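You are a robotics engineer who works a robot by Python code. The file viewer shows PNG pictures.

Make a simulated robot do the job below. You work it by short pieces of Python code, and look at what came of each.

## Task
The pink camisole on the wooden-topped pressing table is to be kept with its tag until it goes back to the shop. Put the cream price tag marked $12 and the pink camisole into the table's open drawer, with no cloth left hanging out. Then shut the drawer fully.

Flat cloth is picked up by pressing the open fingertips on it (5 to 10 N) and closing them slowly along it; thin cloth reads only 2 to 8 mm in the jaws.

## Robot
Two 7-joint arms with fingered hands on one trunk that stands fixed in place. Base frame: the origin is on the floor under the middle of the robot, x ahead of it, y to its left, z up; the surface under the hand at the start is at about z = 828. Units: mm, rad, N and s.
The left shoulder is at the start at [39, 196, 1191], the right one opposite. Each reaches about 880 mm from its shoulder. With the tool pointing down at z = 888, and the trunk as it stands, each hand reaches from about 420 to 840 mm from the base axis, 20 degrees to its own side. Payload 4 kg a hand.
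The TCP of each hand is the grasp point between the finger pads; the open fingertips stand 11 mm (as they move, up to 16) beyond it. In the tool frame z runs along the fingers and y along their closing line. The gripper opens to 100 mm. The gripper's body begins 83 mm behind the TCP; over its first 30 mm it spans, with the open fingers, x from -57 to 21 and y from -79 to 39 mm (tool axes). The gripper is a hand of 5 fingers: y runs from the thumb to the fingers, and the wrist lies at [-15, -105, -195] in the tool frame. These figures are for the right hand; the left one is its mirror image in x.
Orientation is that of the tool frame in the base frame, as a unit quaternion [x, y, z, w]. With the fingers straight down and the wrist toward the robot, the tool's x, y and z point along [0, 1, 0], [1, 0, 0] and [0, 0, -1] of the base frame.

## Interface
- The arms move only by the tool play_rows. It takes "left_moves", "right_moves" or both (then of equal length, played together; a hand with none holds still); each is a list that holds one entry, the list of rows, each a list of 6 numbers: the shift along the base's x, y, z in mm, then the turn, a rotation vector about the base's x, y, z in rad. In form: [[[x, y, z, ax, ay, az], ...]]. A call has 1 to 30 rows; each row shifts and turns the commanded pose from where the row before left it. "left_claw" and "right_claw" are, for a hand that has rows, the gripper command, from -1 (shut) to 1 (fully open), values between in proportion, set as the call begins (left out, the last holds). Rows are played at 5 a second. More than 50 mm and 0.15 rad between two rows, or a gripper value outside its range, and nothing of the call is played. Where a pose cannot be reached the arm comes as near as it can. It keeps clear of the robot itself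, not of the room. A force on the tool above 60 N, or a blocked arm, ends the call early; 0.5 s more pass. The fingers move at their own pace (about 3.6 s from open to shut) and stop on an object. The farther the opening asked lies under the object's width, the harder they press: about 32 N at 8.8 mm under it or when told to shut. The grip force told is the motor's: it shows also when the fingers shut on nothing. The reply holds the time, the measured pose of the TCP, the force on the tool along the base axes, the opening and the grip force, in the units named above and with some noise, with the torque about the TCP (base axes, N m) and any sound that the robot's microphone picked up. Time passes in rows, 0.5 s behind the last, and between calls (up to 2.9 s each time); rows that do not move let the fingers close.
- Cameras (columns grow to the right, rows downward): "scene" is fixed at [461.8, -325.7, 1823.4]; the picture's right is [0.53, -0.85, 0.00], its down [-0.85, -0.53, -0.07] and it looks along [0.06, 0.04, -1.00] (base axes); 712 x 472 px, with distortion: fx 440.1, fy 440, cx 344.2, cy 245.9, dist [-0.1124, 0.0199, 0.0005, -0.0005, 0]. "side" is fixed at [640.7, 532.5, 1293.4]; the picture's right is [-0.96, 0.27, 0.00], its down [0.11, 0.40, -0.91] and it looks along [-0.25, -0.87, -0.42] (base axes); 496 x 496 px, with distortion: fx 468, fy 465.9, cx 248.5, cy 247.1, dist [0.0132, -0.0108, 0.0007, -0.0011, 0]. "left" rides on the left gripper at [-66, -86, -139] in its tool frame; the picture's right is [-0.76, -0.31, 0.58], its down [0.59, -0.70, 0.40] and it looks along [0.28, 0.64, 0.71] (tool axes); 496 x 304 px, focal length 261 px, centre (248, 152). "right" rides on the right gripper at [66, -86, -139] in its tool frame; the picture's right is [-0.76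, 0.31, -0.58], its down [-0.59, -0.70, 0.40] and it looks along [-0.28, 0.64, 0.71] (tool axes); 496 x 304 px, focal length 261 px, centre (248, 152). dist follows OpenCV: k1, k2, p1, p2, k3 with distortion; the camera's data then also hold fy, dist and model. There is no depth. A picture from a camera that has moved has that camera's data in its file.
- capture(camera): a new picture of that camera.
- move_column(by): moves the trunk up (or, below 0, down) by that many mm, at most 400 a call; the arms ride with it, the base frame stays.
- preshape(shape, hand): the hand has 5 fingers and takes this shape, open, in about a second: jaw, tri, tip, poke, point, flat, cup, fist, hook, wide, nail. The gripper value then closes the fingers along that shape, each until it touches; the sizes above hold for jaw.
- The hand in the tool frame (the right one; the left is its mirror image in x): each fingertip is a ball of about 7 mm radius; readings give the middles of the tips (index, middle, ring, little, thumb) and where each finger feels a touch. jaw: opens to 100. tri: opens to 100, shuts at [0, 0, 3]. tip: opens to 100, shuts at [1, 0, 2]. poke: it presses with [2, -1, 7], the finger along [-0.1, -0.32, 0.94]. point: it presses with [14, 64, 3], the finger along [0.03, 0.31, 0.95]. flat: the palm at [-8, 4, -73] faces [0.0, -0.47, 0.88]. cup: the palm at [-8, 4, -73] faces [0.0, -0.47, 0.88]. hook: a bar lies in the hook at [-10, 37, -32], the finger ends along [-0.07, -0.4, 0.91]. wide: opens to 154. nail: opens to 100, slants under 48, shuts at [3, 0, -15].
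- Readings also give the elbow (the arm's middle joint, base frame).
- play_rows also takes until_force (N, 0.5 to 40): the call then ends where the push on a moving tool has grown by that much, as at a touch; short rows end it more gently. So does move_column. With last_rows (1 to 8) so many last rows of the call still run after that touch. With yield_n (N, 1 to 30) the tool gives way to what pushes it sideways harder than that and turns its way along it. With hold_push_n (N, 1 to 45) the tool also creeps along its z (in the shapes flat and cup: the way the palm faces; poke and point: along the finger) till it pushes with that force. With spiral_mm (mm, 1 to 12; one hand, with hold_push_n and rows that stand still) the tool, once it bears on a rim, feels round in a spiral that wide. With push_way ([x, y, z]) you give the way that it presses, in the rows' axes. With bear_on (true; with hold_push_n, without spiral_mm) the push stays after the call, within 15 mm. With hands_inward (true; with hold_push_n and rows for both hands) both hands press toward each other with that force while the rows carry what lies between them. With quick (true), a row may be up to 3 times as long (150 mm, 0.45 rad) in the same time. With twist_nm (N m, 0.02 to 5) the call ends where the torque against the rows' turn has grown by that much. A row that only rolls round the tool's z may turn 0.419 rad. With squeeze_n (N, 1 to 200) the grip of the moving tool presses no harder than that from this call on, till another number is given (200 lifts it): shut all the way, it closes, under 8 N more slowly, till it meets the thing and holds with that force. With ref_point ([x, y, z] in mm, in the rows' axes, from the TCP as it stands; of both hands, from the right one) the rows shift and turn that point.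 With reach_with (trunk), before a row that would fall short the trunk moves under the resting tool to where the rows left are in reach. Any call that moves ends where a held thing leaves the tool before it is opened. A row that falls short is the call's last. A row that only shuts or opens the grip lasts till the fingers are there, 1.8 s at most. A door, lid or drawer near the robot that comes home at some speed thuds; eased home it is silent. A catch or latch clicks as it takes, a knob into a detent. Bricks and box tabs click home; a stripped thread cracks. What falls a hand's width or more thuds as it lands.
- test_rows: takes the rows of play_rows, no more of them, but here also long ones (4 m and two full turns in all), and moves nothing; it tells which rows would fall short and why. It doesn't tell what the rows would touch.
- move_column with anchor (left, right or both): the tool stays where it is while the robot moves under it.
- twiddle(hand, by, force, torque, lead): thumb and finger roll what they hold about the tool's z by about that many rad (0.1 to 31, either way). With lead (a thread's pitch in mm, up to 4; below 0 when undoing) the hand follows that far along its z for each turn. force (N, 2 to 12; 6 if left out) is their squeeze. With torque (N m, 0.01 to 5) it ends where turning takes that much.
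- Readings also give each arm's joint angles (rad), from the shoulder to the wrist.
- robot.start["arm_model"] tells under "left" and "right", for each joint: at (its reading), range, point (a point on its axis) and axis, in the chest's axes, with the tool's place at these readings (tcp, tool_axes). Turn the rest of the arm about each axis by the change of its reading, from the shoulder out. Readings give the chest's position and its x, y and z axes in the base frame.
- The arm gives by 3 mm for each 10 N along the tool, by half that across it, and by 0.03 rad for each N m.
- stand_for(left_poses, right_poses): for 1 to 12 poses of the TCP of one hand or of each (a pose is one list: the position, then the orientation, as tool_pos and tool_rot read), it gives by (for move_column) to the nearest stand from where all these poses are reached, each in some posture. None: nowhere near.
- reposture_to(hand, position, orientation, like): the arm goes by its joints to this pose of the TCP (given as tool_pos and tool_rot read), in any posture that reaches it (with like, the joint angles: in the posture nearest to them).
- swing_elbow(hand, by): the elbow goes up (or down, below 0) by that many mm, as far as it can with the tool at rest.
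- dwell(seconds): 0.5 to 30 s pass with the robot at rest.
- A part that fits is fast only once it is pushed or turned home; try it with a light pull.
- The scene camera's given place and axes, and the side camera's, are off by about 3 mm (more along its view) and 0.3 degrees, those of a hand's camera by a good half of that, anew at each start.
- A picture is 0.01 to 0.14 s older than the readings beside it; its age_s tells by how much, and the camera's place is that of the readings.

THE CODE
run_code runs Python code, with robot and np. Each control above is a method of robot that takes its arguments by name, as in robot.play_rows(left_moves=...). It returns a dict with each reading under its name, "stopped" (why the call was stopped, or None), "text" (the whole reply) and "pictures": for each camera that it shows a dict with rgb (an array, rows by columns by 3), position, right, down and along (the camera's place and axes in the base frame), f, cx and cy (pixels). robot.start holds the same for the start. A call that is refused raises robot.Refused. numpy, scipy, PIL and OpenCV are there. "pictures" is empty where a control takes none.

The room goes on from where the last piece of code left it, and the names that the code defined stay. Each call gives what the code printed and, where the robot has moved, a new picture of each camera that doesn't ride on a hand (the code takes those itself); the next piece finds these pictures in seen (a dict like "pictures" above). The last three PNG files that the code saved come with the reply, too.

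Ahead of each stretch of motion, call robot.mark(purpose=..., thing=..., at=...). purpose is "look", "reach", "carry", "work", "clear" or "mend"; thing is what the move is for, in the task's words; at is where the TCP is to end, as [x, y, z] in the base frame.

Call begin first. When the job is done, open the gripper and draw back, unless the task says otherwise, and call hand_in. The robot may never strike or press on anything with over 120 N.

Request:
begin()

```text
The code runs in /workdir/runs/start0.
time_s: 0.0
left_tool_pos: [528.0, -77.2, 1179.1]
left_tool_rot: [0.707, 0.707, 0.0, 0.0]
left_ft_force: [0.0, 0.3, 0.3]
left_ft_torque: [0.02, 0.0, -0.03]
left_width: 100.0
left_grasp_force: 0.0
left_shape: jaw
left_fingertips: [[-6.2, 55.0, 0.1], [11.7, 57.1, 4.5], [28.1, 58.0, -0.4], [42.8, 53.2, -21.1], [0.5, -58.3, 2.9]]
left_joint angles: [1.611, 0.089, -0.984, 1.63, 0.857, -2.011, 1.169]
left_elbow: [382.9, 201.7, 1200.3]
right_tool_pos: [268.6, -412.8, 996.5]
right_tool_rot: [0.706, 0.708, 0.001, -0.002]
right_ft_force: [-0.3, 1.0, 0.0]
right_ft_torque: [-0.02, 0.03, 0.0]
right_width: 99.9
right_grasp_force: 0.1
right_shape: jaw
right_fingertips: [[6.6, 54.7, 0.1], [-11.4, 57.2, 4.4], [-27.7, 57.6, -0.5], [-43.0, 52.8, -21.5], [0.4, -58.2, 2.6]]
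right_joint angles: [0.408, 2.499, -1.063, 2.51, 0.293, -0.068, 1.679]
right_elbow: [-34.8, -421.6, 1438.9]
trunk travel left (down, up): [-389.0, 358.0]
chest position: [19.7, -0.6, 1190.4]
chest axes: [[0.9979, 0.0, -0.064], [0.0, 1.0, 0.0001], [0.064, -0.0001, 0.9979]]
at 0 s; pictures: scene, side
```

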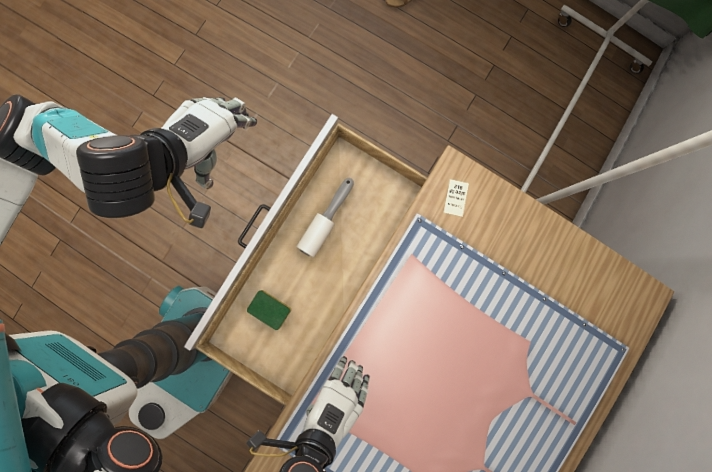

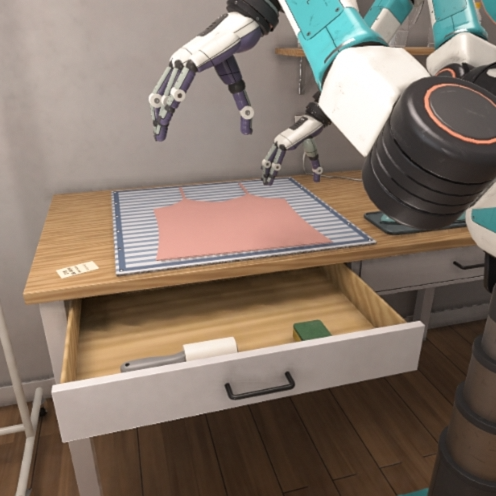

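```python
import cv2
from PIL import Image
print(robot.start.keys())
for k,v in robot.start['pictures'].items():
    print(k,{a:(b if a!='rgb' else b.shape) for a,b in v.items()})
print(robot.start['arm_model'])
def up(img,name,s=2,box=None):
    if box: img=img[box[1]:box[3],box[0]:box[2]]
    Image.fromarray(np.asarray(img).astype(np.uint8)).resize((int(img.shape[1]*s),int(img.shape[0]*s)),Image.BICUBIC).save(name)
up(robot.start['pictures']['scene']['rgb'],'a.png',2.4)
up(robot.start['pictures']['side']['rgb'],'b.png',3)
l=robot.capture(camera='left'); r=robot.capture(camera='right')
print(l.keys())
L=l['pictures']['left'];R=r['pictures']['right']
up(np.vstack([L['rgb'],R['rgb']]),'c.png',2)
```

```text
dict_keys(['stopped', 'text', 'time_s', 'left_tool_pos', 'left_tool_rot', 'left_ft_force', 'left_ft_torque', 'left_width', 'left_grasp_force', 'left_shape', 'left_fingertips', 'left_joint angles', 'left_elbow', 'right_tool_pos', 'right_tool_rot', 'right_ft_force', 'right_ft_torque', 'right_width', 'right_grasp_force', 'right_shape', 'right_fingertips', 'right_joint angles', 'right_elbow', 'trunk travel left (down, up)', 'chest position', 'chest axes', 'pictures', 'arm_model'])
scene {'position': array([ 461.8, -325.7, 1823.4]), 'right': array([ 0.5285, -0.8489,  0.    ]), 'down': array([-0.847 , -0.5273, -0.0679]), 'along': array([ 0.0577,  0.0359, -0.9977]), 'f': 440.1, 'cx': 344.2, 'cy': 245.9, 'fy': 440.0, 'dist': array([-0.1124,  0.0199,  0.0005, -0.0005,  0.    ]), 'model': 'radial', 'age_s': 0.062, 'rgb': (472, 712, 3)}
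right {'position': array([ 184. , -347.9, 1134.7]), 'right': array([ 0.3097, -0.7572,  0.5752]), 'down': array([-0.7028, -0.5897, -0.3979]), 'along': array([ 0.6405, -0.281 , -0.7147]), 'f': 260.9, 'cx': 248.0, 'cy': 152.0, 'age_s': 0.02, 'rgb': (304, 496, 3)}
left {'position': array([ 442.7, -143. , 1317.4]), 'right': array([-0.3062, -0.7581, -0.5757]), 'down': array([-0.7036,  0.5877, -0.3997]), 'along': array([ 0.6414,  0.2826, -0.7133]), 'f': 260.9, 'cx': 248.0, 'cy': 152.0, 'age_s': 0.028, 'rgb': (304, 496, 3)}
side {'position': array([ 640.7,  532.5, 1293.4]), 'right': array([-0.9622,  0.2724,  0.    ]), 'down': array([ 0.1137,  0.4016, -0.9087]), 'along': array([-0.2476, -0.8743, -0.4174]), 'f': 468.0, 'cx': 248.5, 'cy': 247.1, 'fy': 465.9, 'dist': array([ 0.0132, -0.0108,  0.0007, -0.0011,  0.    ]), 'model': 'radial', 'age_s': 0.07, 'rgb': (496, 496, 3)}
{'left': {'at': [1.61181, 0.08831, -0.98402, 1.63066, 0.85626, -2.0101, 1.17007], 'range': [[-1.15192, 2.96706], [-0.40143, 2.56563], [-2.56563, 2.56563], [0.03491, 2.51327], [-2.86234, 2.86234], [-2.00713, 2.00713], [-3.00197, 3.00197]], 'point': [[19.6, 125.4, 0.3], [19.6, 196.4, 0.2], [122.0, 205.4, 4.5], [362.7, 201.4, 31.3], [392.1, 118.1, 89.6], [390.1, -61.4, 208.7], [425.9, -61.4, 167.0]], 'axis': [[0.0, -1.0, 0.0001], [-0.0413, 0.0001, 0.9991], [-0.9953, -0.0881, -0.0411], [0.0831, -0.5517, -0.8299], [0.0092, 0.8332, -0.5529], [-0.6982, -0.3905, -0.6], [-0.6518, 0.0001, 0.7584]], 'slides': [False, False, False, False, False, False, False], 'tcp': [507.5, -76.4, 20.9], 'tool_axes': [[-0.0002, 1.0, -0.0003], [0.9979, 0.0003, 0.0641], [0.0641, -0.0003, -0.9979]]}, 'right': {'at': [0.40876, 2.49931, -1.06221, 2.50996, 0.29374, -0.06789, 1.67866], 'range': [[-1.15192, 2.96706], [-0.40143, 2.56563], [-2.56563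, 2.56563], [0.03491, 2.51327], [-2.86234, 2.86234], [-2.00713, 2.00713], [-3.00197, 3.00197]], 'point': [[19.6, -125.0, 0.3], [19.6, -196.0, 0.3], [-13.2, -257.7, 75.9], [-69.9, -422.8, 243.7], [5.8, -443.6, 172.7], [144.5, -428.5, 8.5], [180.3, -428.3, -33.2]], 'axis': [[0.0, -1.0, 0.0001], [-0.9174, 0.0, -0.3979], [-0.3186, -0.5989, 0.7347], [0.6853, 0.39, 0.6151], [0.6438, 0.0704, -0.762], [0.7545, 0.1075, 0.6474], [0.651, 0.0029, -0.7591]], 'slides': [False, False, False, False, False, False, False], 'tcp': [261.7, -412.8, -179.4], 'tool_axes': [[-0.0018, 1.0, 0.0022], [0.998, 0.0017, 0.0631], [0.063, 0.0023, -0.998]]}}
dict_keys(['stopped', 'text', 'taken', 'pictures'])
at 0 s; pictures: a.png, b.png, c.png
```

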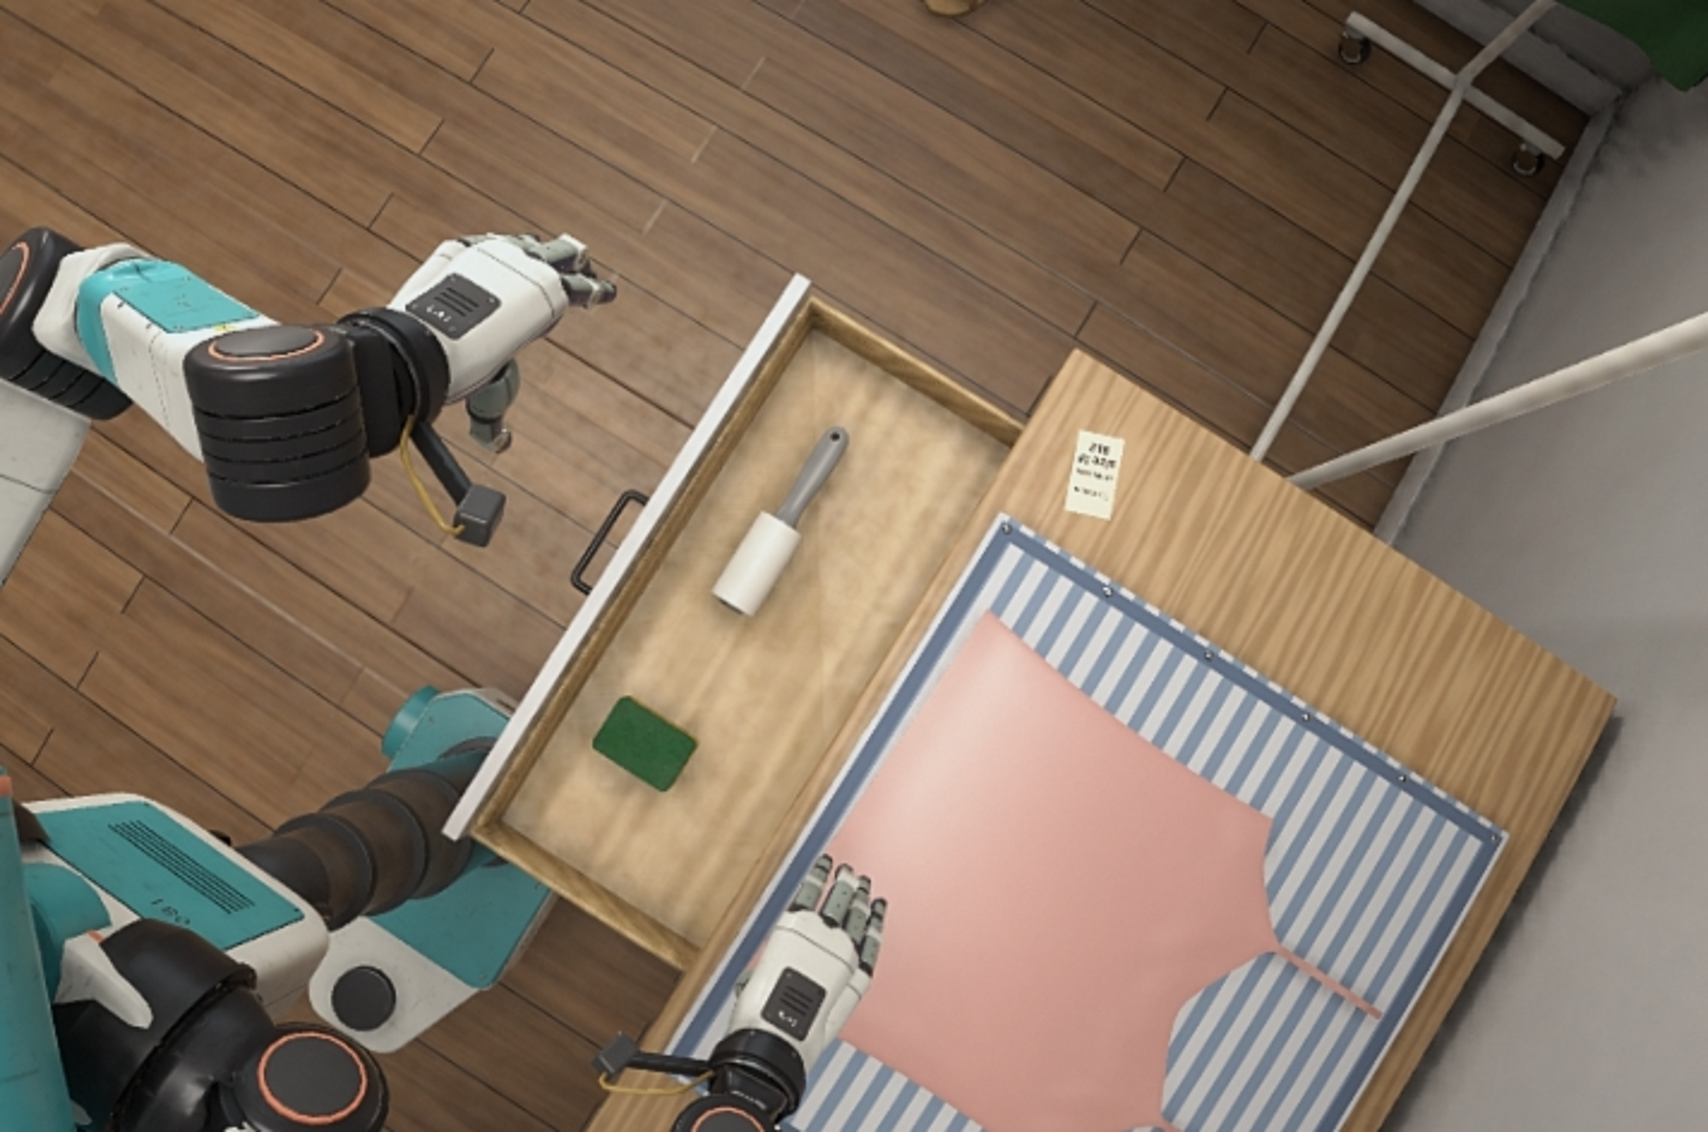

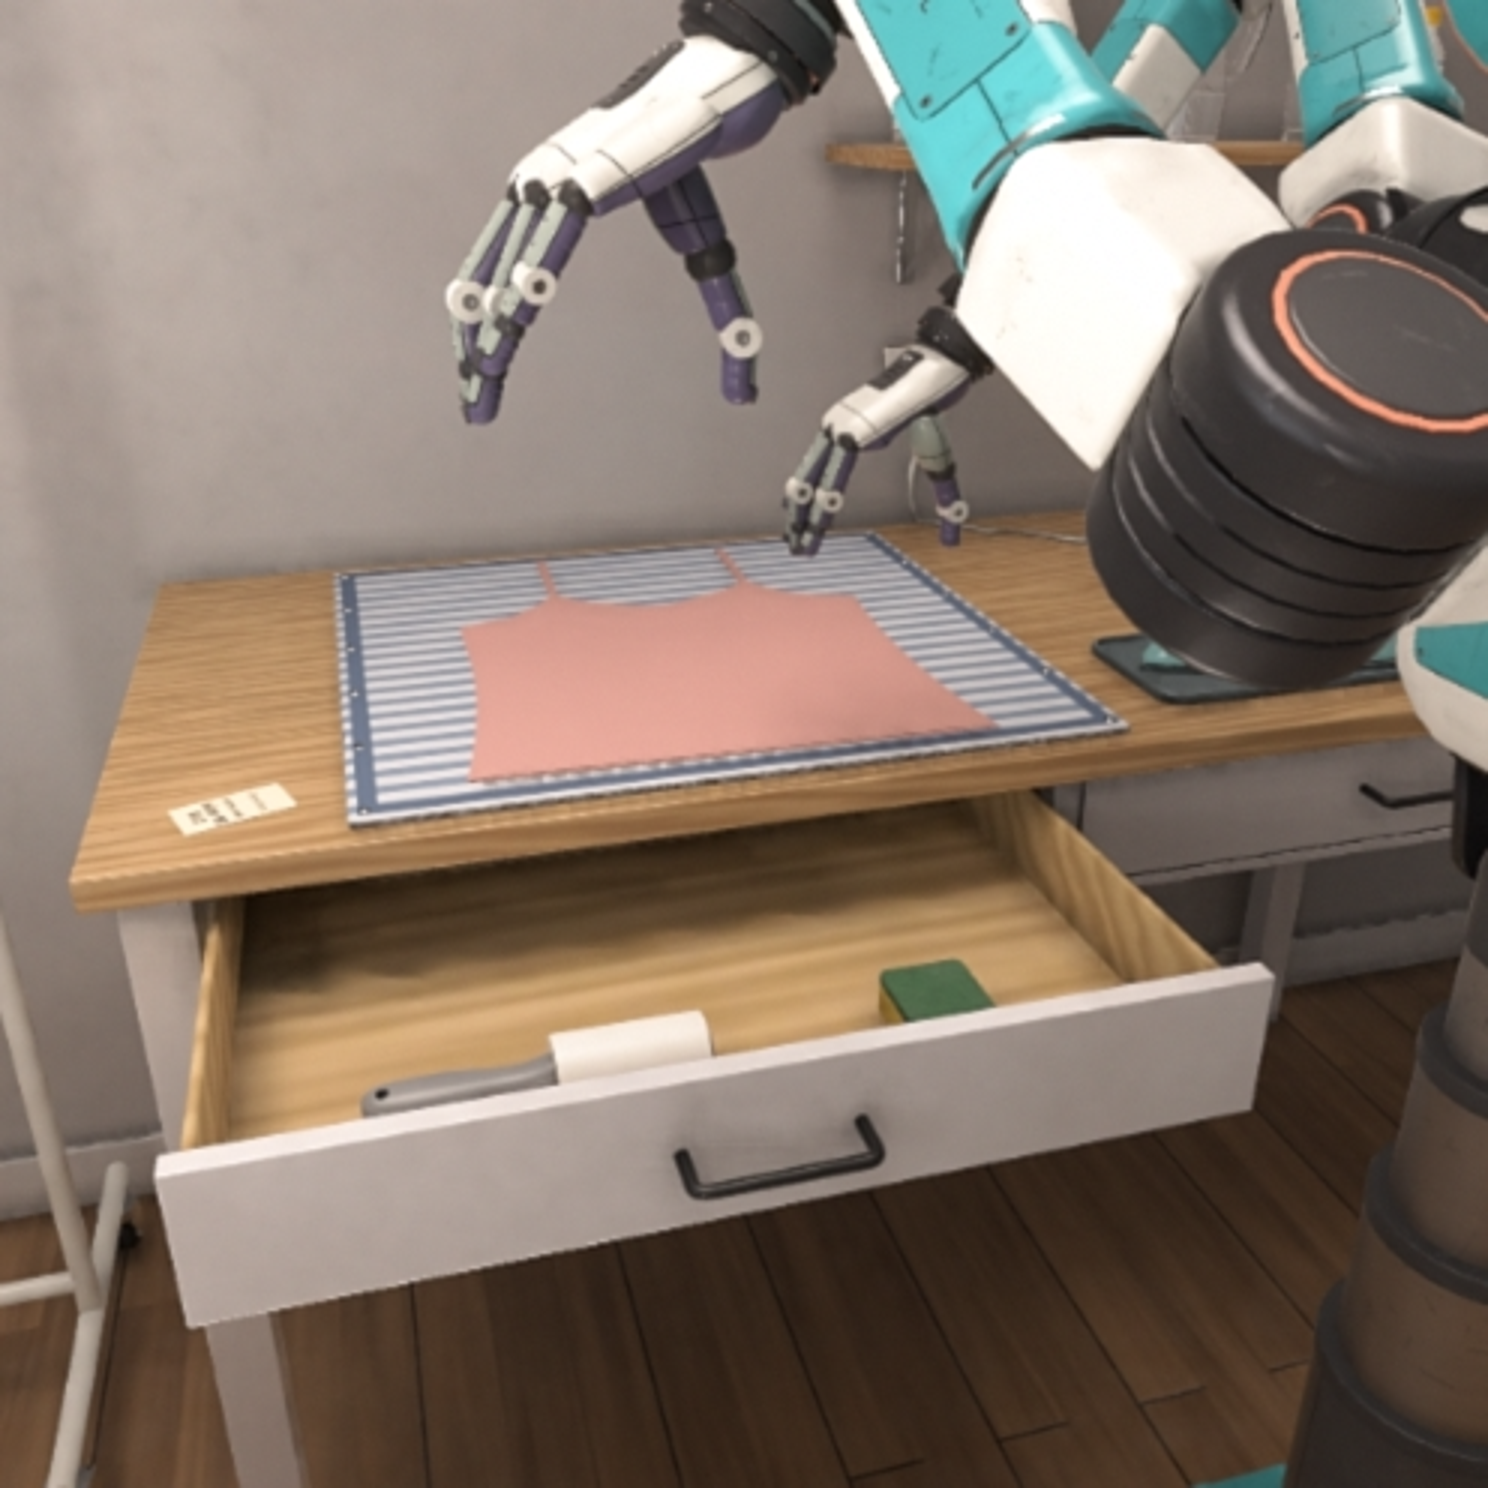

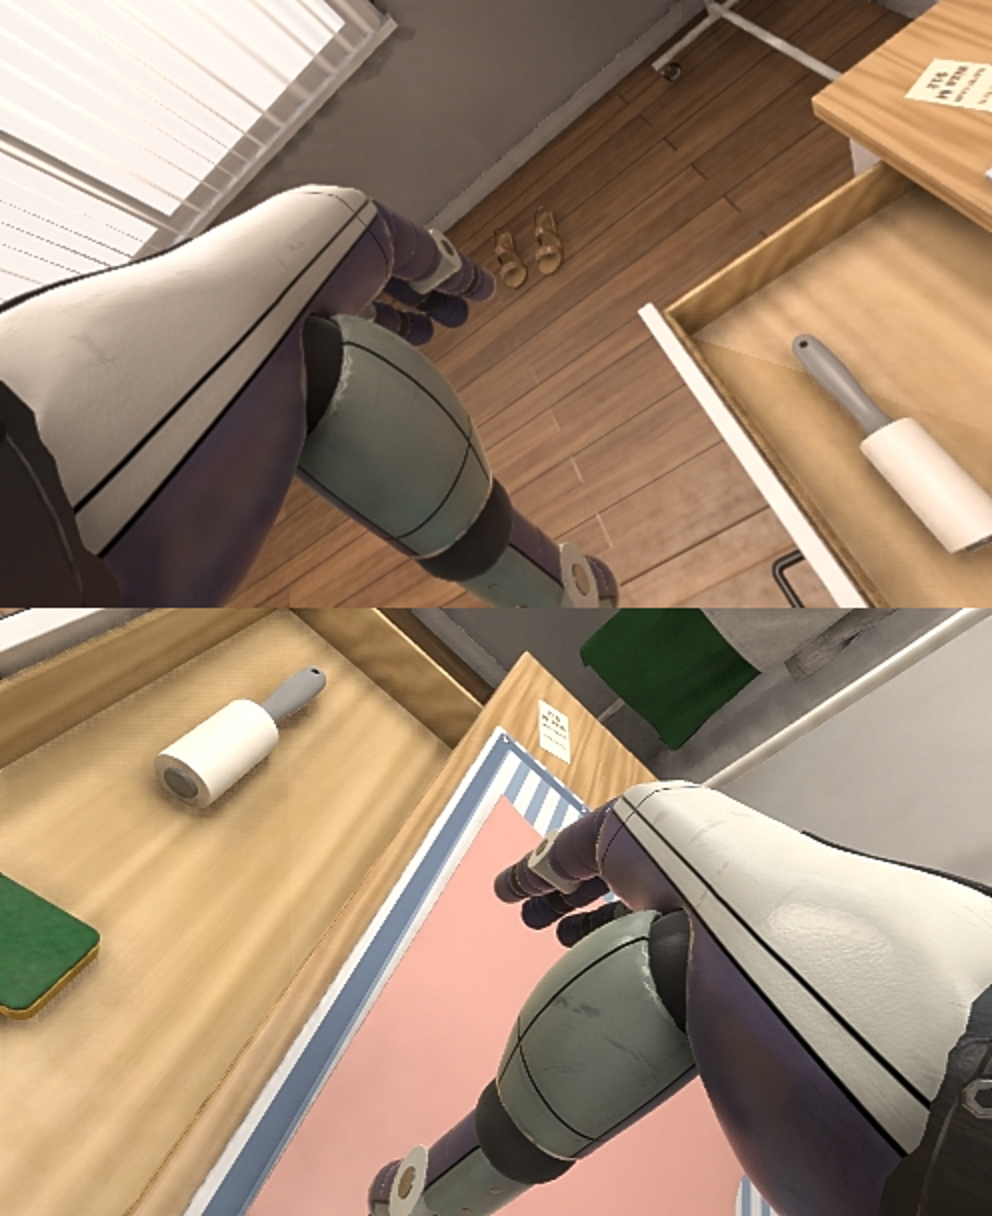

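```python
from scipy.spatial.transform import Rotation as Rot
np.set_printoptions(precision=1,suppress=True)
def K(c): return np.array([[c['f'],0,c['cx']],[0,c.get('fy',c['f']),c['cy']],[0,0,1.]])
def D(c): return np.array(c.get('dist',np.zeros(5)),float)
def ray(c,u,v):
    p=cv2.undistortPointsIter(np.array([[[u,v]]],float),K(c),D(c),None,None,(3,50,1e-9))[0,0]
    d=np.array(c['right'])*p[0]+np.array(c['down'])*p[1]+np.array(c['along'])
    return np.array(c['position'],float),d/np.linalg.norm(d)
def onz(c,u,v,z):
    o,d=ray(c,u,v); return o+d*(z-o[2])/d[2]
def proj(c,P):
    P=np.atleast_2d(np.array(P,float))-np.array(c['position'])
    M=np.array([c['right'],c['down'],c['along']])
    q,_=cv2.projectPoints((P@M.T),np.zeros(3),np.zeros(3),K(c),D(c))
    return q[:,0]
def tri(*obs):
    A=np.zeros((3,3));b=np.zeros(3);rs=[]
    for c,u,v in obs:
        o,d=ray(c,u,v);M=np.eye(3)-np.outer(d,d);A+=M;b+=M@o;rs.append((o,M))
    P=np.linalg.solve(A,b)
    return P,[round(float(np.linalg.norm(M@(P-o))),1) for o,M in rs]
S0=robot.start['pictures']['scene'];D0=robot.start['pictures']['side']
def s(u,v): return (S0,(u+.5)/2.4-.5,(v+.5)/2.4-.5)
def d(u,v): return (D0,(u+.5)/3-.5,(v+.5)/3-.5)
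pts={'table corner front':(s(1075,349),d(71,880)),
'table corner back':(s(1616,699),d(161,586)),
'pad corner front':(s(1003,514),d(349,823)),
'pad corner back':(s(1508,834),d(336,574)),
'cami hem far':(s(989,611),d(470,782)),
'cami arm far':(s(1271,819),d(463,630)),
'strap base':(s(1277,947),d(552,597)),
'strap end':(s(1381,1016),d(542,562)),
'drawer front top outer far':(s(797,275),d(158,1177)),
'drawer front top inner far':(s(810,284),d(157,1157)),
'drawer front top outer near':(s(443,831),d(1275,977)),
'drawer front top inner near':(s(456,840),d(1260,963)),
'tag1':(s(1079,431),d(185,836)),
'tag2':(s(1125,439),d(168,812)),
'tag3':(s(1110,519),d(279,783)),
'tag4':(s(1065,511),d(297,804)),
'roller hole':(s(835,436),d(381,1094)),
'handle far':(s(627,494),d(697,1192)),
'handle near':(s(575,579),d(879,1157)),
'sponge':(s(697,742),d(880,970)),
'sponge2':(s(668,792),d(958,959)),
}
for k,v in pts.items(): print(k,*tri(*v))
for k,(u,v) in {'hem near':(998,726),'arm near':(855,598),'strap near base':(745,583),'strap near end':(722,549),'pad near front':(1128,727),'pad near back':(872,533),'neck':(650,606)}.items():
    print(k,onz(*d(u,v),832))
up(S0['rgb'],'a.png',10,(425,165,490,230))
up(D0['rgb'],'b.png',10,(40,245,120,295))
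```

```text
table corner front [ 850.5 -370.5  819.6] [0.2, 0.2]
table corner back [  851.4 -1028.5   815.5] [0.5, 0.5]
pad corner front [ 671.3 -393.9  824.5] [0.1, 0.1]
pad corner back [ 670.3 -985.2  826.8] [0.1, 0.1]
cami hem far [ 583.5 -430.2  828.1] [0.7, 0.7]
cami arm far [ 557.2 -764.9  828.8] [1.0, 1.0]
strap base [ 458.6 -834.   830.5] [1.2, 1.2]
strap end [ 452.4 -961.5  829. ] [0.8, 0.8]
drawer front top outer far [778.  -93.1 787.5] [0.5, 0.5]
drawer front top inner far [ 778.5 -109.2  787. ] [1.0, 1.0]
drawer front top outer near [118.8 -92.  788.4] [1.2, 1.2]
drawer front top inner near [ 118.7 -107.9  788.7] [1.1, 1.1]
tag1 [ 782.4 -415.4  819.3] [0.6, 0.6]
tag2 [ 798.4 -457.7  819.7] [0.7, 0.7]
tag3 [ 722.2 -484.8  820.1] [1.2, 1.2]
tag4 [ 707.2 -443.7  820.1] [0.5, 0.5]
roller hole [ 668.  -207.2  728. ] [0.5, 0.5]
handle far [501.3 -57.1 739.4] [0.9, 0.9]
handle near [395.7 -58.  738. ] [1.5, 1.5]
sponge [ 319.8 -254.6  725.2] [1.3, 1.3]
sponge2 [ 259.1 -256.2  722.5] [1.7, 1.7]
hem near [ 162.8 -409.2  832. ]
arm near [ 164.8 -743.3  832. ]
strap near base [ 259.1 -820.7  832. ]
strap near end [ 250.7 -945.7  832. ]
pad near front [  62.8 -378.8  832. ]
pad near back [  65.5 -960.2  832. ]
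neck [ 370.4 -775.6  832. ]
at 0 s; pictures: a.png, b.png
```

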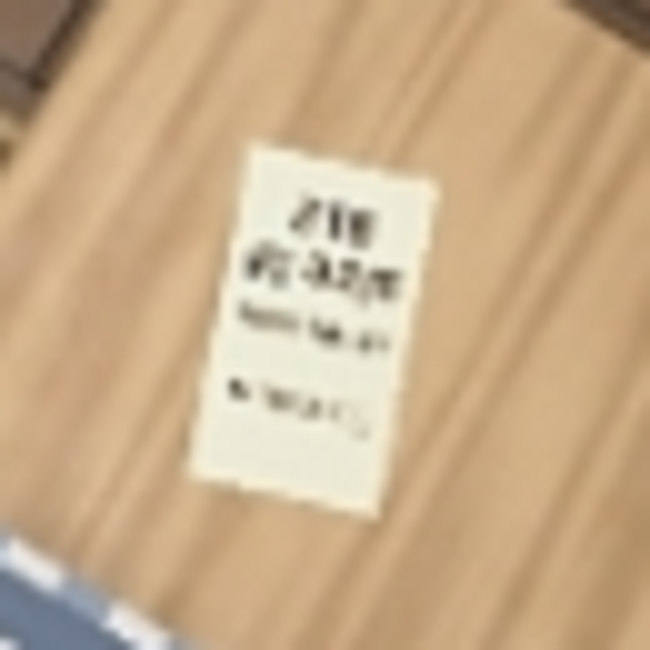

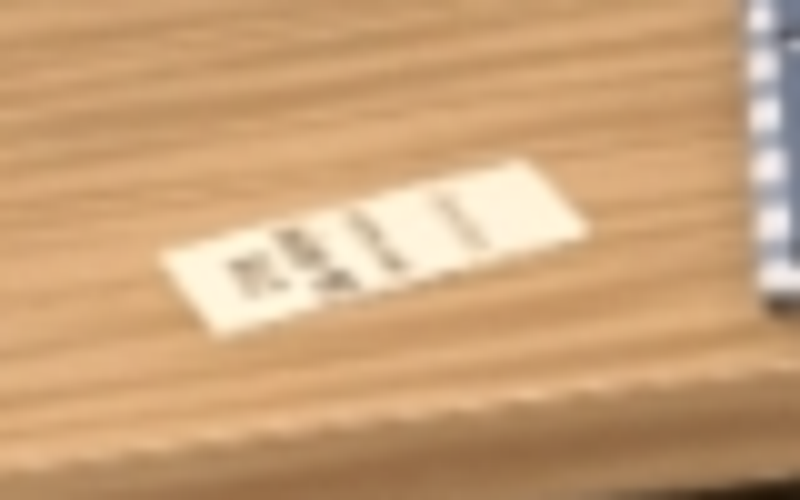

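```python
def l_(u,v): return (L,(u+.5)/2-.5,(v+.5)/2-.5)
def r_(u,v): return (R,(u+.5)/2-.5,(v-608+.5)/2-.5)
print('table corner',*tri(s(1075,349),d(71,880),l_(812,98),r_(527,652)))
print('floor corner far front',*tri(s(813,328),l_(693,337),r_(287,609)))
print('roller hole',*tri(s(835,436),d(381,1094),l_(804,344),r_(315,672)))
print('tag1',*tri(s(1079,431),d(185,836),l_(905,97),r_(539,700)))
print('tag2',*tri(s(1125,439),d(168,812),l_(935,59),r_(567,716)))
for z in (695,700,705):
    print(z,'floor corners',onz(*s(813,328),z),onz(*s(501,822),z),onz(*d(1122,980),z),onz(*d(232,1100),z),onz(*s(1008,447),z))
for z in (770,775,780):
    print(z,'wall top',onz(*s(1025,428),z),onz(*d(218,900),z),onz(*d(1030,792),z),onz(*s(688,962),z))
print('other drawer front', [onz(*d(1086,790),z) for z in (780,788)],[onz(*d(1180,866),z) for z in (680,690)])
print('front bottom corners',[onz(*d(190,1328),z) for z in (680,690)],[onz(*d(1253,1107),z) for z in (680,690)])
R0=Rot.from_matrix(np.array([[0,1,0],[1,0,0],[0,0,-1.]]).T)
def ori(yaw,pitch=0,roll=0):
    return Rot.from_euler('z',yaw,degrees=True)*Rot.from_euler('y',-pitch,degrees=True)*Rot.from_euler('x',roll,degrees=True)*R0
def pose(p,o): return list(map(float,p))+list(map(float,o.as_quat()))
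for nm,ps in {'tag y-20':[pose([752,-450,830],ori(-20))],'tag y0':[pose([752,-450,830],ori(0))],'tag y20':[pose([752,-450,830],ori(20))],
 'edge y20':[pose([735,-378,830],ori(20))],'edge y40':[pose([735,-378,830],ori(40))],'edge -60':[pose([735,-378,830],ori(-60))],
 'pinch':[pose([730,-355,822],ori(-45,57))],'pinch70':[pose([730,-355,822],ori(-70,57))],'place':[pose([660,-310,760],ori(-20,25))],
 'cami':[pose([365,-665,838],ori(-45))],'cami0':[pose([365,-665,838],ori(0))],'camiup':[pose([550,-260,1200],ori(0))],'camidown':[pose([280,-300,730],ori(0))]}.items():
    print(nm,robot.stand_for(right_poses=ps))
```

```text
table corner [ 850.1 -369.6  818. ] [1.3, 2.0, 1.1, 2.0]
floor corner far front [ 764.5 -118.9  685.9] [2.6, 3.2, 0.9]
roller hole [ 666.7 -207.2  725.7] [2.2, 1.9, 1.7, 3.1]
tag1 [ 782.  -414.   818.3] [1.4, 1.9, 0.8, 2.1]
tag2 [ 797.6 -455.1  819.6] [2.9, 1.0, 1.7, 2.8]
695 floor corners [ 764.6 -119.4  695. ] [ 131.9 -120.   695. ] [ 132.5 -235.   695. ] [ 763.  -270.8  695. ] [ 764.3 -369.5  695. ]
700 floor corners [ 763.3 -120.4  700. ] [ 133.3 -120.9  700. ] [ 136.8 -228.5  700. ] [ 761.9 -264.1  700. ] [ 763.  -369.3  700. ]
705 floor corners [ 761.9 -121.3  705. ] [ 134.8 -121.8  705. ] [ 141.  -222.1  705. ] [ 760.9 -257.4  705. ] [ 761.6 -369.1  705. ]
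770 wall top [ 770.4 -371.2  770. ] [ 767.9 -405.8  770. ] [ 131.  -404.5  770. ] [ 137. -366.  770.]
775 wall top [ 768.9 -371.   775. ] [ 766.6 -396.8  775. ] [ 135.9 -395.5  775. ] [ 138.6 -365.8  775. ]
780 wall top [ 767.4 -370.8  780. ] [ 765.4 -387.8  780. ] [ 140.8 -386.6  780. ] [ 140.1 -365.6  780. ]
other drawer front [array([  95.2, -377.5,  780. ]), array([ 103.7, -363.3,  788. ])] [array([ -18.1, -397.7,  680. ]), array([  -7.4, -382.5,  690. ])]
front bottom corners [array([778.7, -94.8, 680. ]), array([776.4, -84.6, 690. ])] [array([111. , -97.4, 680. ]), array([119.6, -87.2, 690. ])]
tag y-20 {'stopped': None, 'text': 'by: -300.0', 'by': -300.0, 'pictures': {}}
tag y0 {'stopped': None, 'text': 'by: -300.0', 'by': -300.0, 'pictures': {}}
tag y20 {'stopped': None, 'text': 'by: None', 'by': None, 'pictures': {}}
edge y20 {'stopped': None, 'text': 'by: -300.0', 'by': -300.0, 'pictures': {}}
edge y40 {'stopped': None, 'text': 'by: -300.0', 'by': -300.0, 'pictures': {}}
edge -60 {'stopped': None, 'text': 'by: -300.0', 'by': -300.0, 'pictures': {}}
pinch {'stopped': None, 'text': 'by: -200.0', 'by': -200.0, 'pictures': {}}
pinch70 {'stopped': None, 'text': 'by: -300.0', 'by': -300.0, 'pictures': {}}
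place {'stopped': None, 'text': 'by: -100.0', 'by': -100.0, 'pictures': {}}
cami {'stopped': None, 'text': 'by: 0.0', 'by': 0.0, 'pictures': {}}
cami0 {'stopped': None, 'text': 'by: -100.0', 'by': -100.0, 'pictures': {}}
camiup {'stopped': None, 'text': 'by: 0.0', 'by': 0.0, 'pictures': {}}
camidown {'stopped': None, 'text': 'by: 0.0', 'by': 0.0, 'pictures': {}}
at 0 s; pictures: scene, side
```

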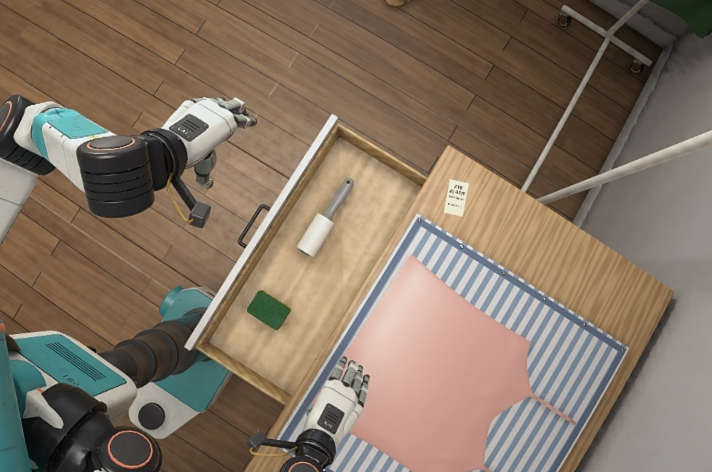

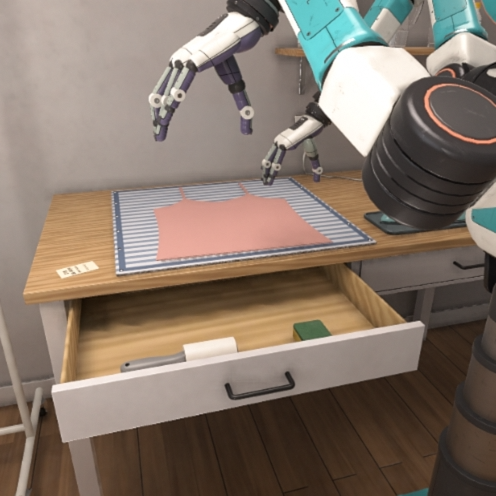

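```python
def avg(cam,n=6):
    cs=[robot.capture(camera=cam)['pictures'][cam] for _ in range(n)]
    c=dict(cs[-1]); c['rgb']=np.mean([x['rgb'].astype(float) for x in cs],0); return c
SA=avg('scene');DA=avg('side')
def rect(c,o,ex,ey,w,h,sc):
    # picture of a plane: origin o (top-left), ex to the right, ey downward, w x h mm, sc px/mm
    u,v=np.meshgrid((np.arange(int(w*sc))+.5)/sc,(np.arange(int(h*sc))+.5)/sc)
    P=np.array(o,float)+u[...,None]*np.array(ex,float)+v[...,None]*np.array(ey,float)
    q=proj(c,P.reshape(-1,3)).reshape(u.shape+(2,)).astype(np.float32)
    q[((P-np.array(c['position']))@np.array(c['along']))<1]=-10
    return np.clip(cv2.remap(np.asarray(c['rgb'],np.float32),q[...,0],q[...,1],cv2.INTER_CUBIC),0,255).astype(np.uint8)
def grid(im,sc,x0,dx,y0,dy,step):
    im=im.copy()
    for k in range(0,int(im.shape[1]/sc)+1,step):
        cv2.line(im,(int(k*sc),0),(int(k*sc),im.shape[0]),(0,160,0),1);cv2.putText(im,str(int(x0+dx*k)),(int(k*sc)+2,12),0,0.4,(255,0,0),1)
    for k in range(0,int(im.shape[0]/sc)+1,step):
        cv2.line(im,(0,int(k*sc)),(im.shape[1],int(k*sc)),(0,160,0),1);cv2.putText(im,str(int(y0+dy*k)),(2,int(k*sc)-2),0,0.4,(255,0,0),1)
    return im
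def top(c,x0,x1,y0,y1,z,sc,step=None):
    im=rect(c,[x0,y1,z],[1,0,0],[0,-1,0],x1-x0,y1-y0,sc)
    return grid(im,sc,x0,1,y1,-1,step) if step else im
T=np.array([528,-77.2,1179.1])
im=rect(DA,T+[100,0,200],[-1,0,0],[0,0,-1],260,240,4)
Image.fromarray(grid(im,4,100,-1,-200,1,20)).save('a.png')
im=rect(DA,[880,-370,860],[-1,0,0],[0,0,-1],260,140,4)
Image.fromarray(grid(im,4,880,-1,860,-1,20)).save('b.png')
Image.fromarray(top(SA,640,880,-520,-340,820,5,20)).save('c.png')
print('chest front low',tri(s(300,915),d(1420,635)),tri(s(325,935),d(1402,650)))
for z in (850,900,950): print(onz(*s(325,935),z),onz(*s(300,990),z))
```

```text
chest front low (array([  75.1,  -81. , 1017.4]), [2.3, 2.3]) (array([  65.4, -101.9, 1000. ]), [1.7, 1.7])
[ -4.8 -62.4 850. ] [-62.9 -69.1 850. ]
[ 19.1 -75.9 900. ] [-36.  -82.3 900. ]
[ 43.1 -89.4 950. ] [ -9.  -95.4 950. ]
at 0 s; pictures: a.png, b.png, c.png
```

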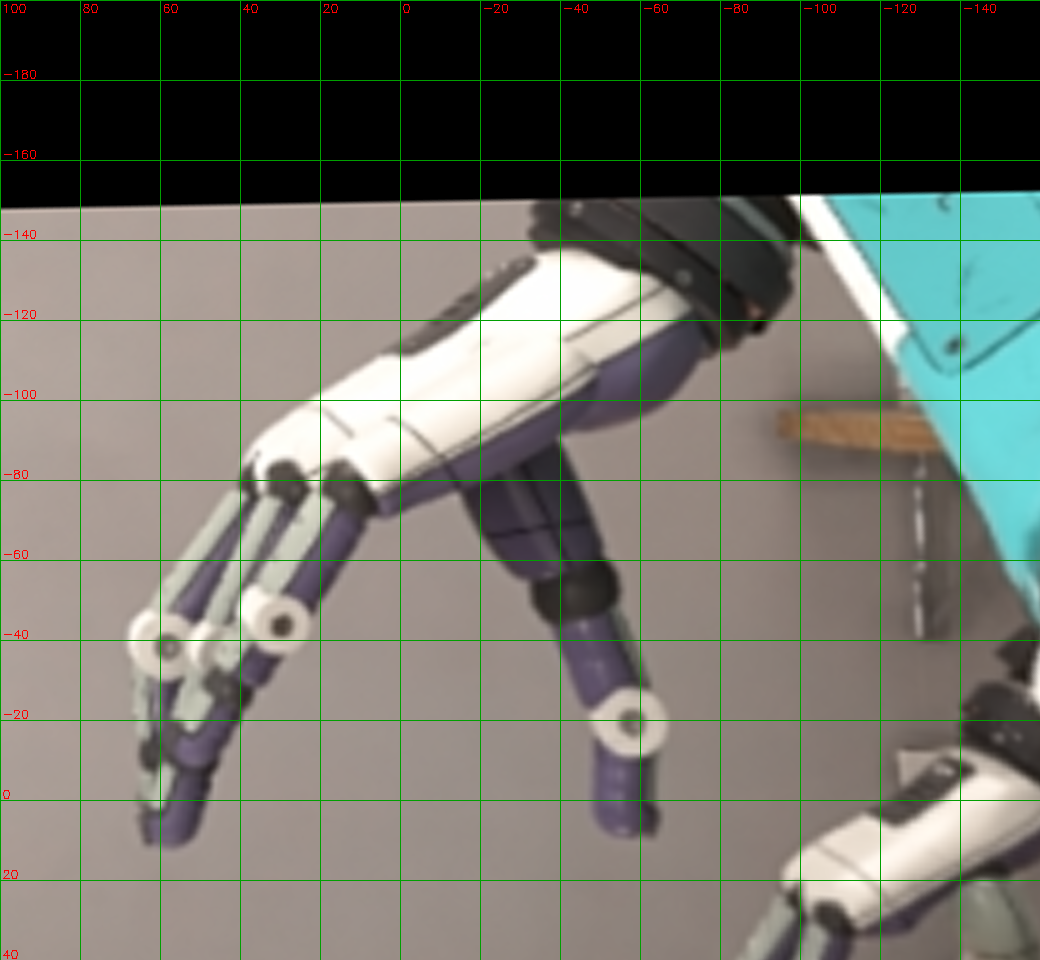

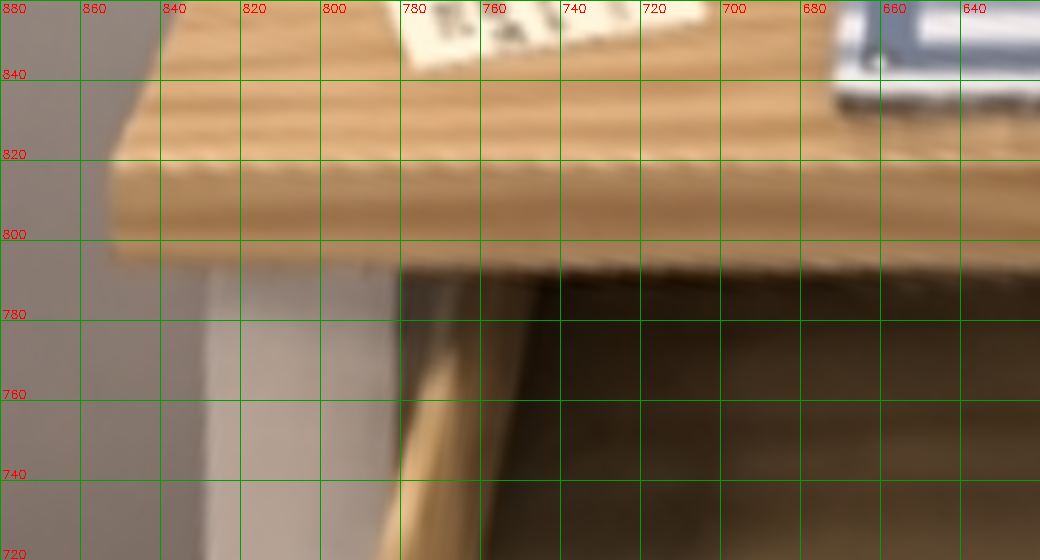

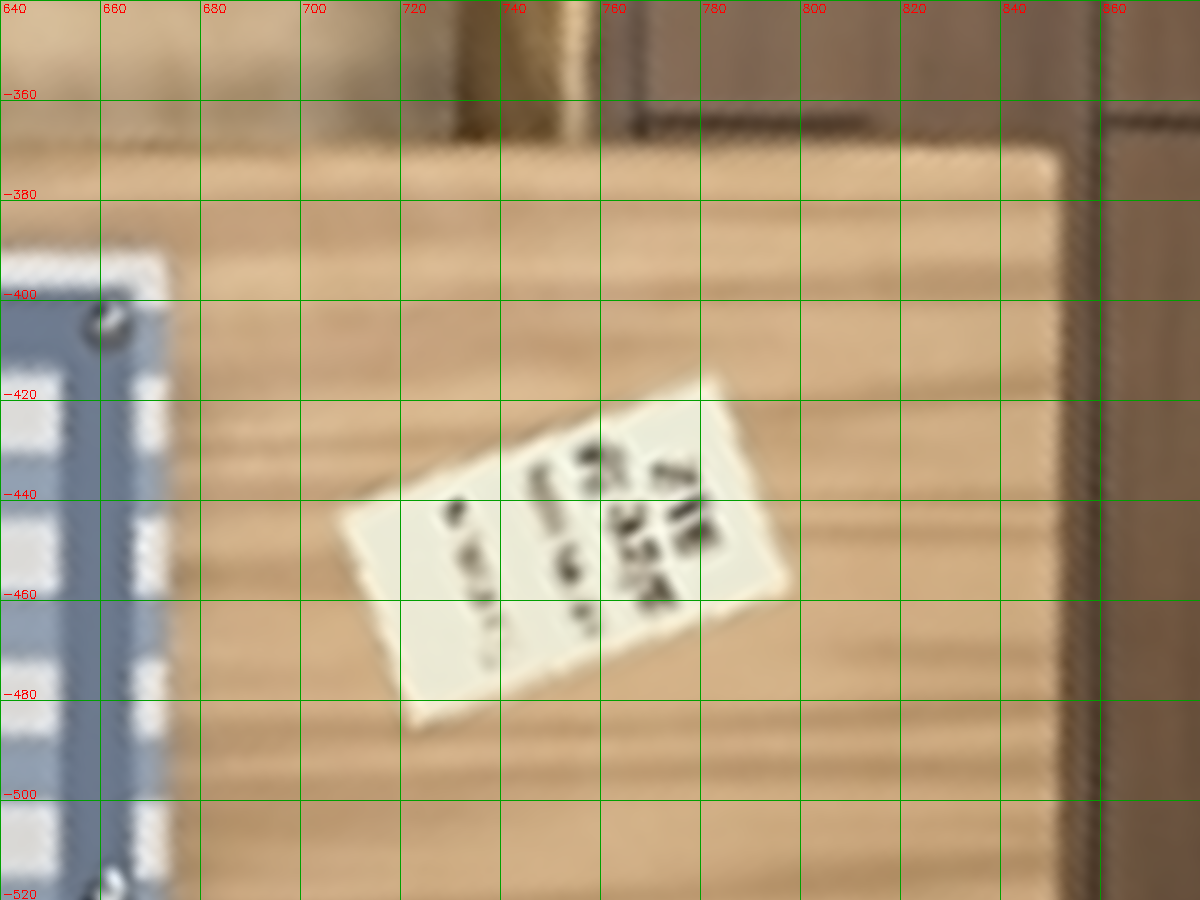

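```python
from scipy.spatial.transform import Slerp
from scipy.interpolate import PchipInterpolator, CubicSpline
def ori(yaw,pitch=0,roll=0):
    return Rot.from_euler('z',yaw,degrees=True)*Rot.from_euler('x',roll,degrees=True)*Rot.from_euler('y',-pitch,degrees=True)*R0
ST=dict(robot.start)
def cur(h='right'): return np.array(ST[h+'_tool_pos'],float),Rot.from_quat(ST[h+'_tool_rot'])
CMD={h:cur(h) for h in ('left','right')}
def rows_of(poses,h='right',start=None):
    p,o=start or CMD[h];rs=[]
    for q,r in poses:
        rs.append([float(x) for x in list(np.array(q)-p)+list((r*o.inv()).as_rotvec())]);p,o=np.array(q,float),r
    return rs
def path(wps,n,h='right',start=None,ease=True):
    w=[start or CMD[h]]+[(np.array(p,float),o) for p,o in wps]
    t=np.cumsum([0]+[max(np.linalg.norm(b[0]-a[0]),300*(b[1]*a[1].inv()).magnitude(),1e-3) for a,b in zip(w,w[1:])]);t/=t[-1]
    f=PchipInterpolator(t,np.array([x[0] for x in w]));sl=Slerp(t,Rot.concatenate([x[1] for x in w]))
    u=np.arange(1,n+1)/n
    if ease: u=0.25*u+0.75*(u*u*(3-2*u))
    u=np.clip(u,0,1)
    return [(f(x),sl(x)) for x in u]
def tips(h='right'):
    p,o=cur(h);return p+o.apply(np.array(ST[h+'_fingertips']))
def show(h='right'):
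    print('t',ST['time_s'],'stopped',ST['stopped'],'| pos',ST[h+'_tool_pos'],'cmd',CMD[h][0],'roterr %.1f'%np.degrees((cur(h)[1]*CMD[h][1].inv()).magnitude()),'F',ST[h+'_ft_force'],'w',ST[h+'_width'],'g',ST[h+'_grasp_force'],'elbow',ST[h+'_elbow'],'chest',ST.get('chest position'))
    for ln in ST['text'].split('\n'):
        if not ln.startswith(('left_','right_','time_s','chest','trunk')): print('  >',ln)
def play(right=None,left=None,**kw):
    global ST
    a={}
    if right: a['right_moves']=[rows_of(right,'right')]
    if left: a['left_moves']=[rows_of(left,'left')]
    ST=robot.play_rows(**a,**kw)
    for h,ps in (('right',right),('left',left)):
        if ps:
            CMD[h]=cur(h) if (ST['stopped'] or 'hold_push_n' in kw or 'yield_n' in kw) else (np.array(ps[-1][0],float),ps[-1][1])
            show(h)
    return ST
def mark(p,t,at): robot.mark(purpose=p,thing=t,at=[float(x) for x in at])
tagc=np.array([752.5,-450,820]);a=np.radians(20.3);es=np.array([np.cos(a),np.sin(a),0]);et=np.array([-np.sin(a),np.cos(a),0])
FP=np.array([-2.4,56,2.2])   # between index and middle tips
o1=ori(-66,46,-3)
c1=tagc-6*es+1*et+[0,0,7.7]
p1=c1-o1.apply(FP)
pre=p1+[0,0,6]-80*o1.apply([0,0,1])
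print(c1,p1,pre)
P=path([(pre+[0,0,100],o1)],15)
print(np.abs(np.array(rows_of(P))).max(0))
print(robot.test_rows(right_moves=[rows_of(P+path([(p1+[0,0,100],o1)],4,start=P[-1]))])['text'])
```

```text
[ 746.5 -451.1  827.7] [ 730.4 -414.   788.9] [ 709.6 -360.3  850.4]
[40.4  4.8  4.2  0.   0.1  0.1]
right hand would fall short: row 2, 3 (row 2: joint 4 at its end (1 is at the shoulder); short by 19.0 mm and 0.07 rad; another posture of the arm reaches the last pose; with reach_with the robot looks for a place from which the rows are in reach)
right fingertips at the last pose, as now bent (base frame): [[754.0, -446.0, 927.0], [740.0, -457.0, 927.0], [723.0, -461.0, 930.0], [703.0, -450.0, 943.0], [713.0, -380.0, 844.0]]
at 0 s; pictures: scene, side
```

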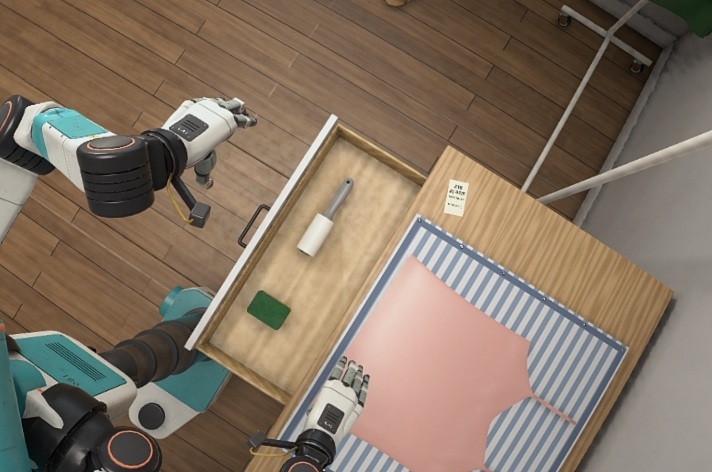

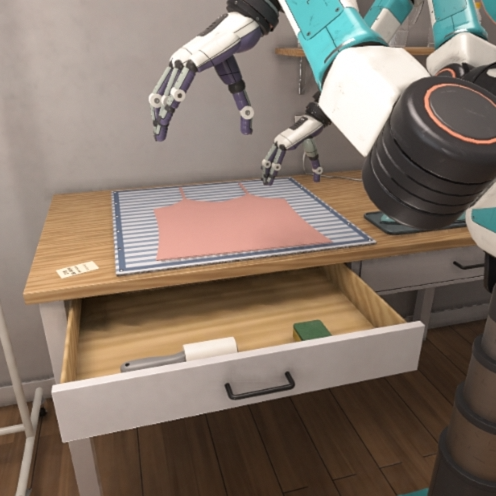

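```python
def sm(u): u=np.clip(u,0,1); return 0.25*u+0.75*u*u*(3-2*u)
def glide(p,o,n,h='right',start=None,r0=0,r1=1,via=()):
    s0=start or CMD[h]
    ps=[x[0] for x in path([(v,s0[1]) for v in via]+[(p,s0[1])],n,h,s0)]
    sl=Slerp([0,1],Rot.concatenate([s0[1],o]))
    return [(ps[i],sl(float(sm(((i+1)/n-r0)/(r1-r0))))) for i in range(n)]
P=glide(pre+[0,0,100],o1,18,r0=0.22)
print(np.abs(np.array(rows_of(P))).max(0), max(np.linalg.norm(r[3:]) for r in rows_of(P)))
t=robot.test_rows(right_moves=[rows_of(P)])['text'];print(t)
if 'would fall short' not in t:
    mark('reach','cream price tag',pre+[0,0,100])
    play(right=P)
    print(ST['right_joint angles'],ST['left_tool_pos'])
    R=robot.capture(camera='right')['pictures']['right'];up(R['rgb'],'a.png',2.5)
```

```text
[33.6  4.   3.5  0.   0.1  0.1] 0.13301758435958286
every row is in reach
right fingertips at the last pose, as now bent (base frame): [[733.0, -392.0, 989.0], [719.0, -403.0, 989.0], [703.0, -407.0, 992.0], [682.0, -396.0, 1005.0], [693.0, -326.0, 906.0]]
t 5.0 stopped None | pos [709.5, -359.7, 950.5] cmd [ 709.6 -360.3  950.4] roterr 0.2 F [1.0, -0.7, 0.0] w 99.9 g 0.1 elbow [317.7, -290.7, 1013.7] chest [19.5, -0.7, 1190.9]
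  > right joints allow a turn about the tool's z of: [0.524, -2.967]
[1.002, 0.344, -0.843, 1.052, -0.623, -1.625, 1.459] [527.2, -77.4, 1179.5]
at 5 s; pictures: scene, side, a.png
```

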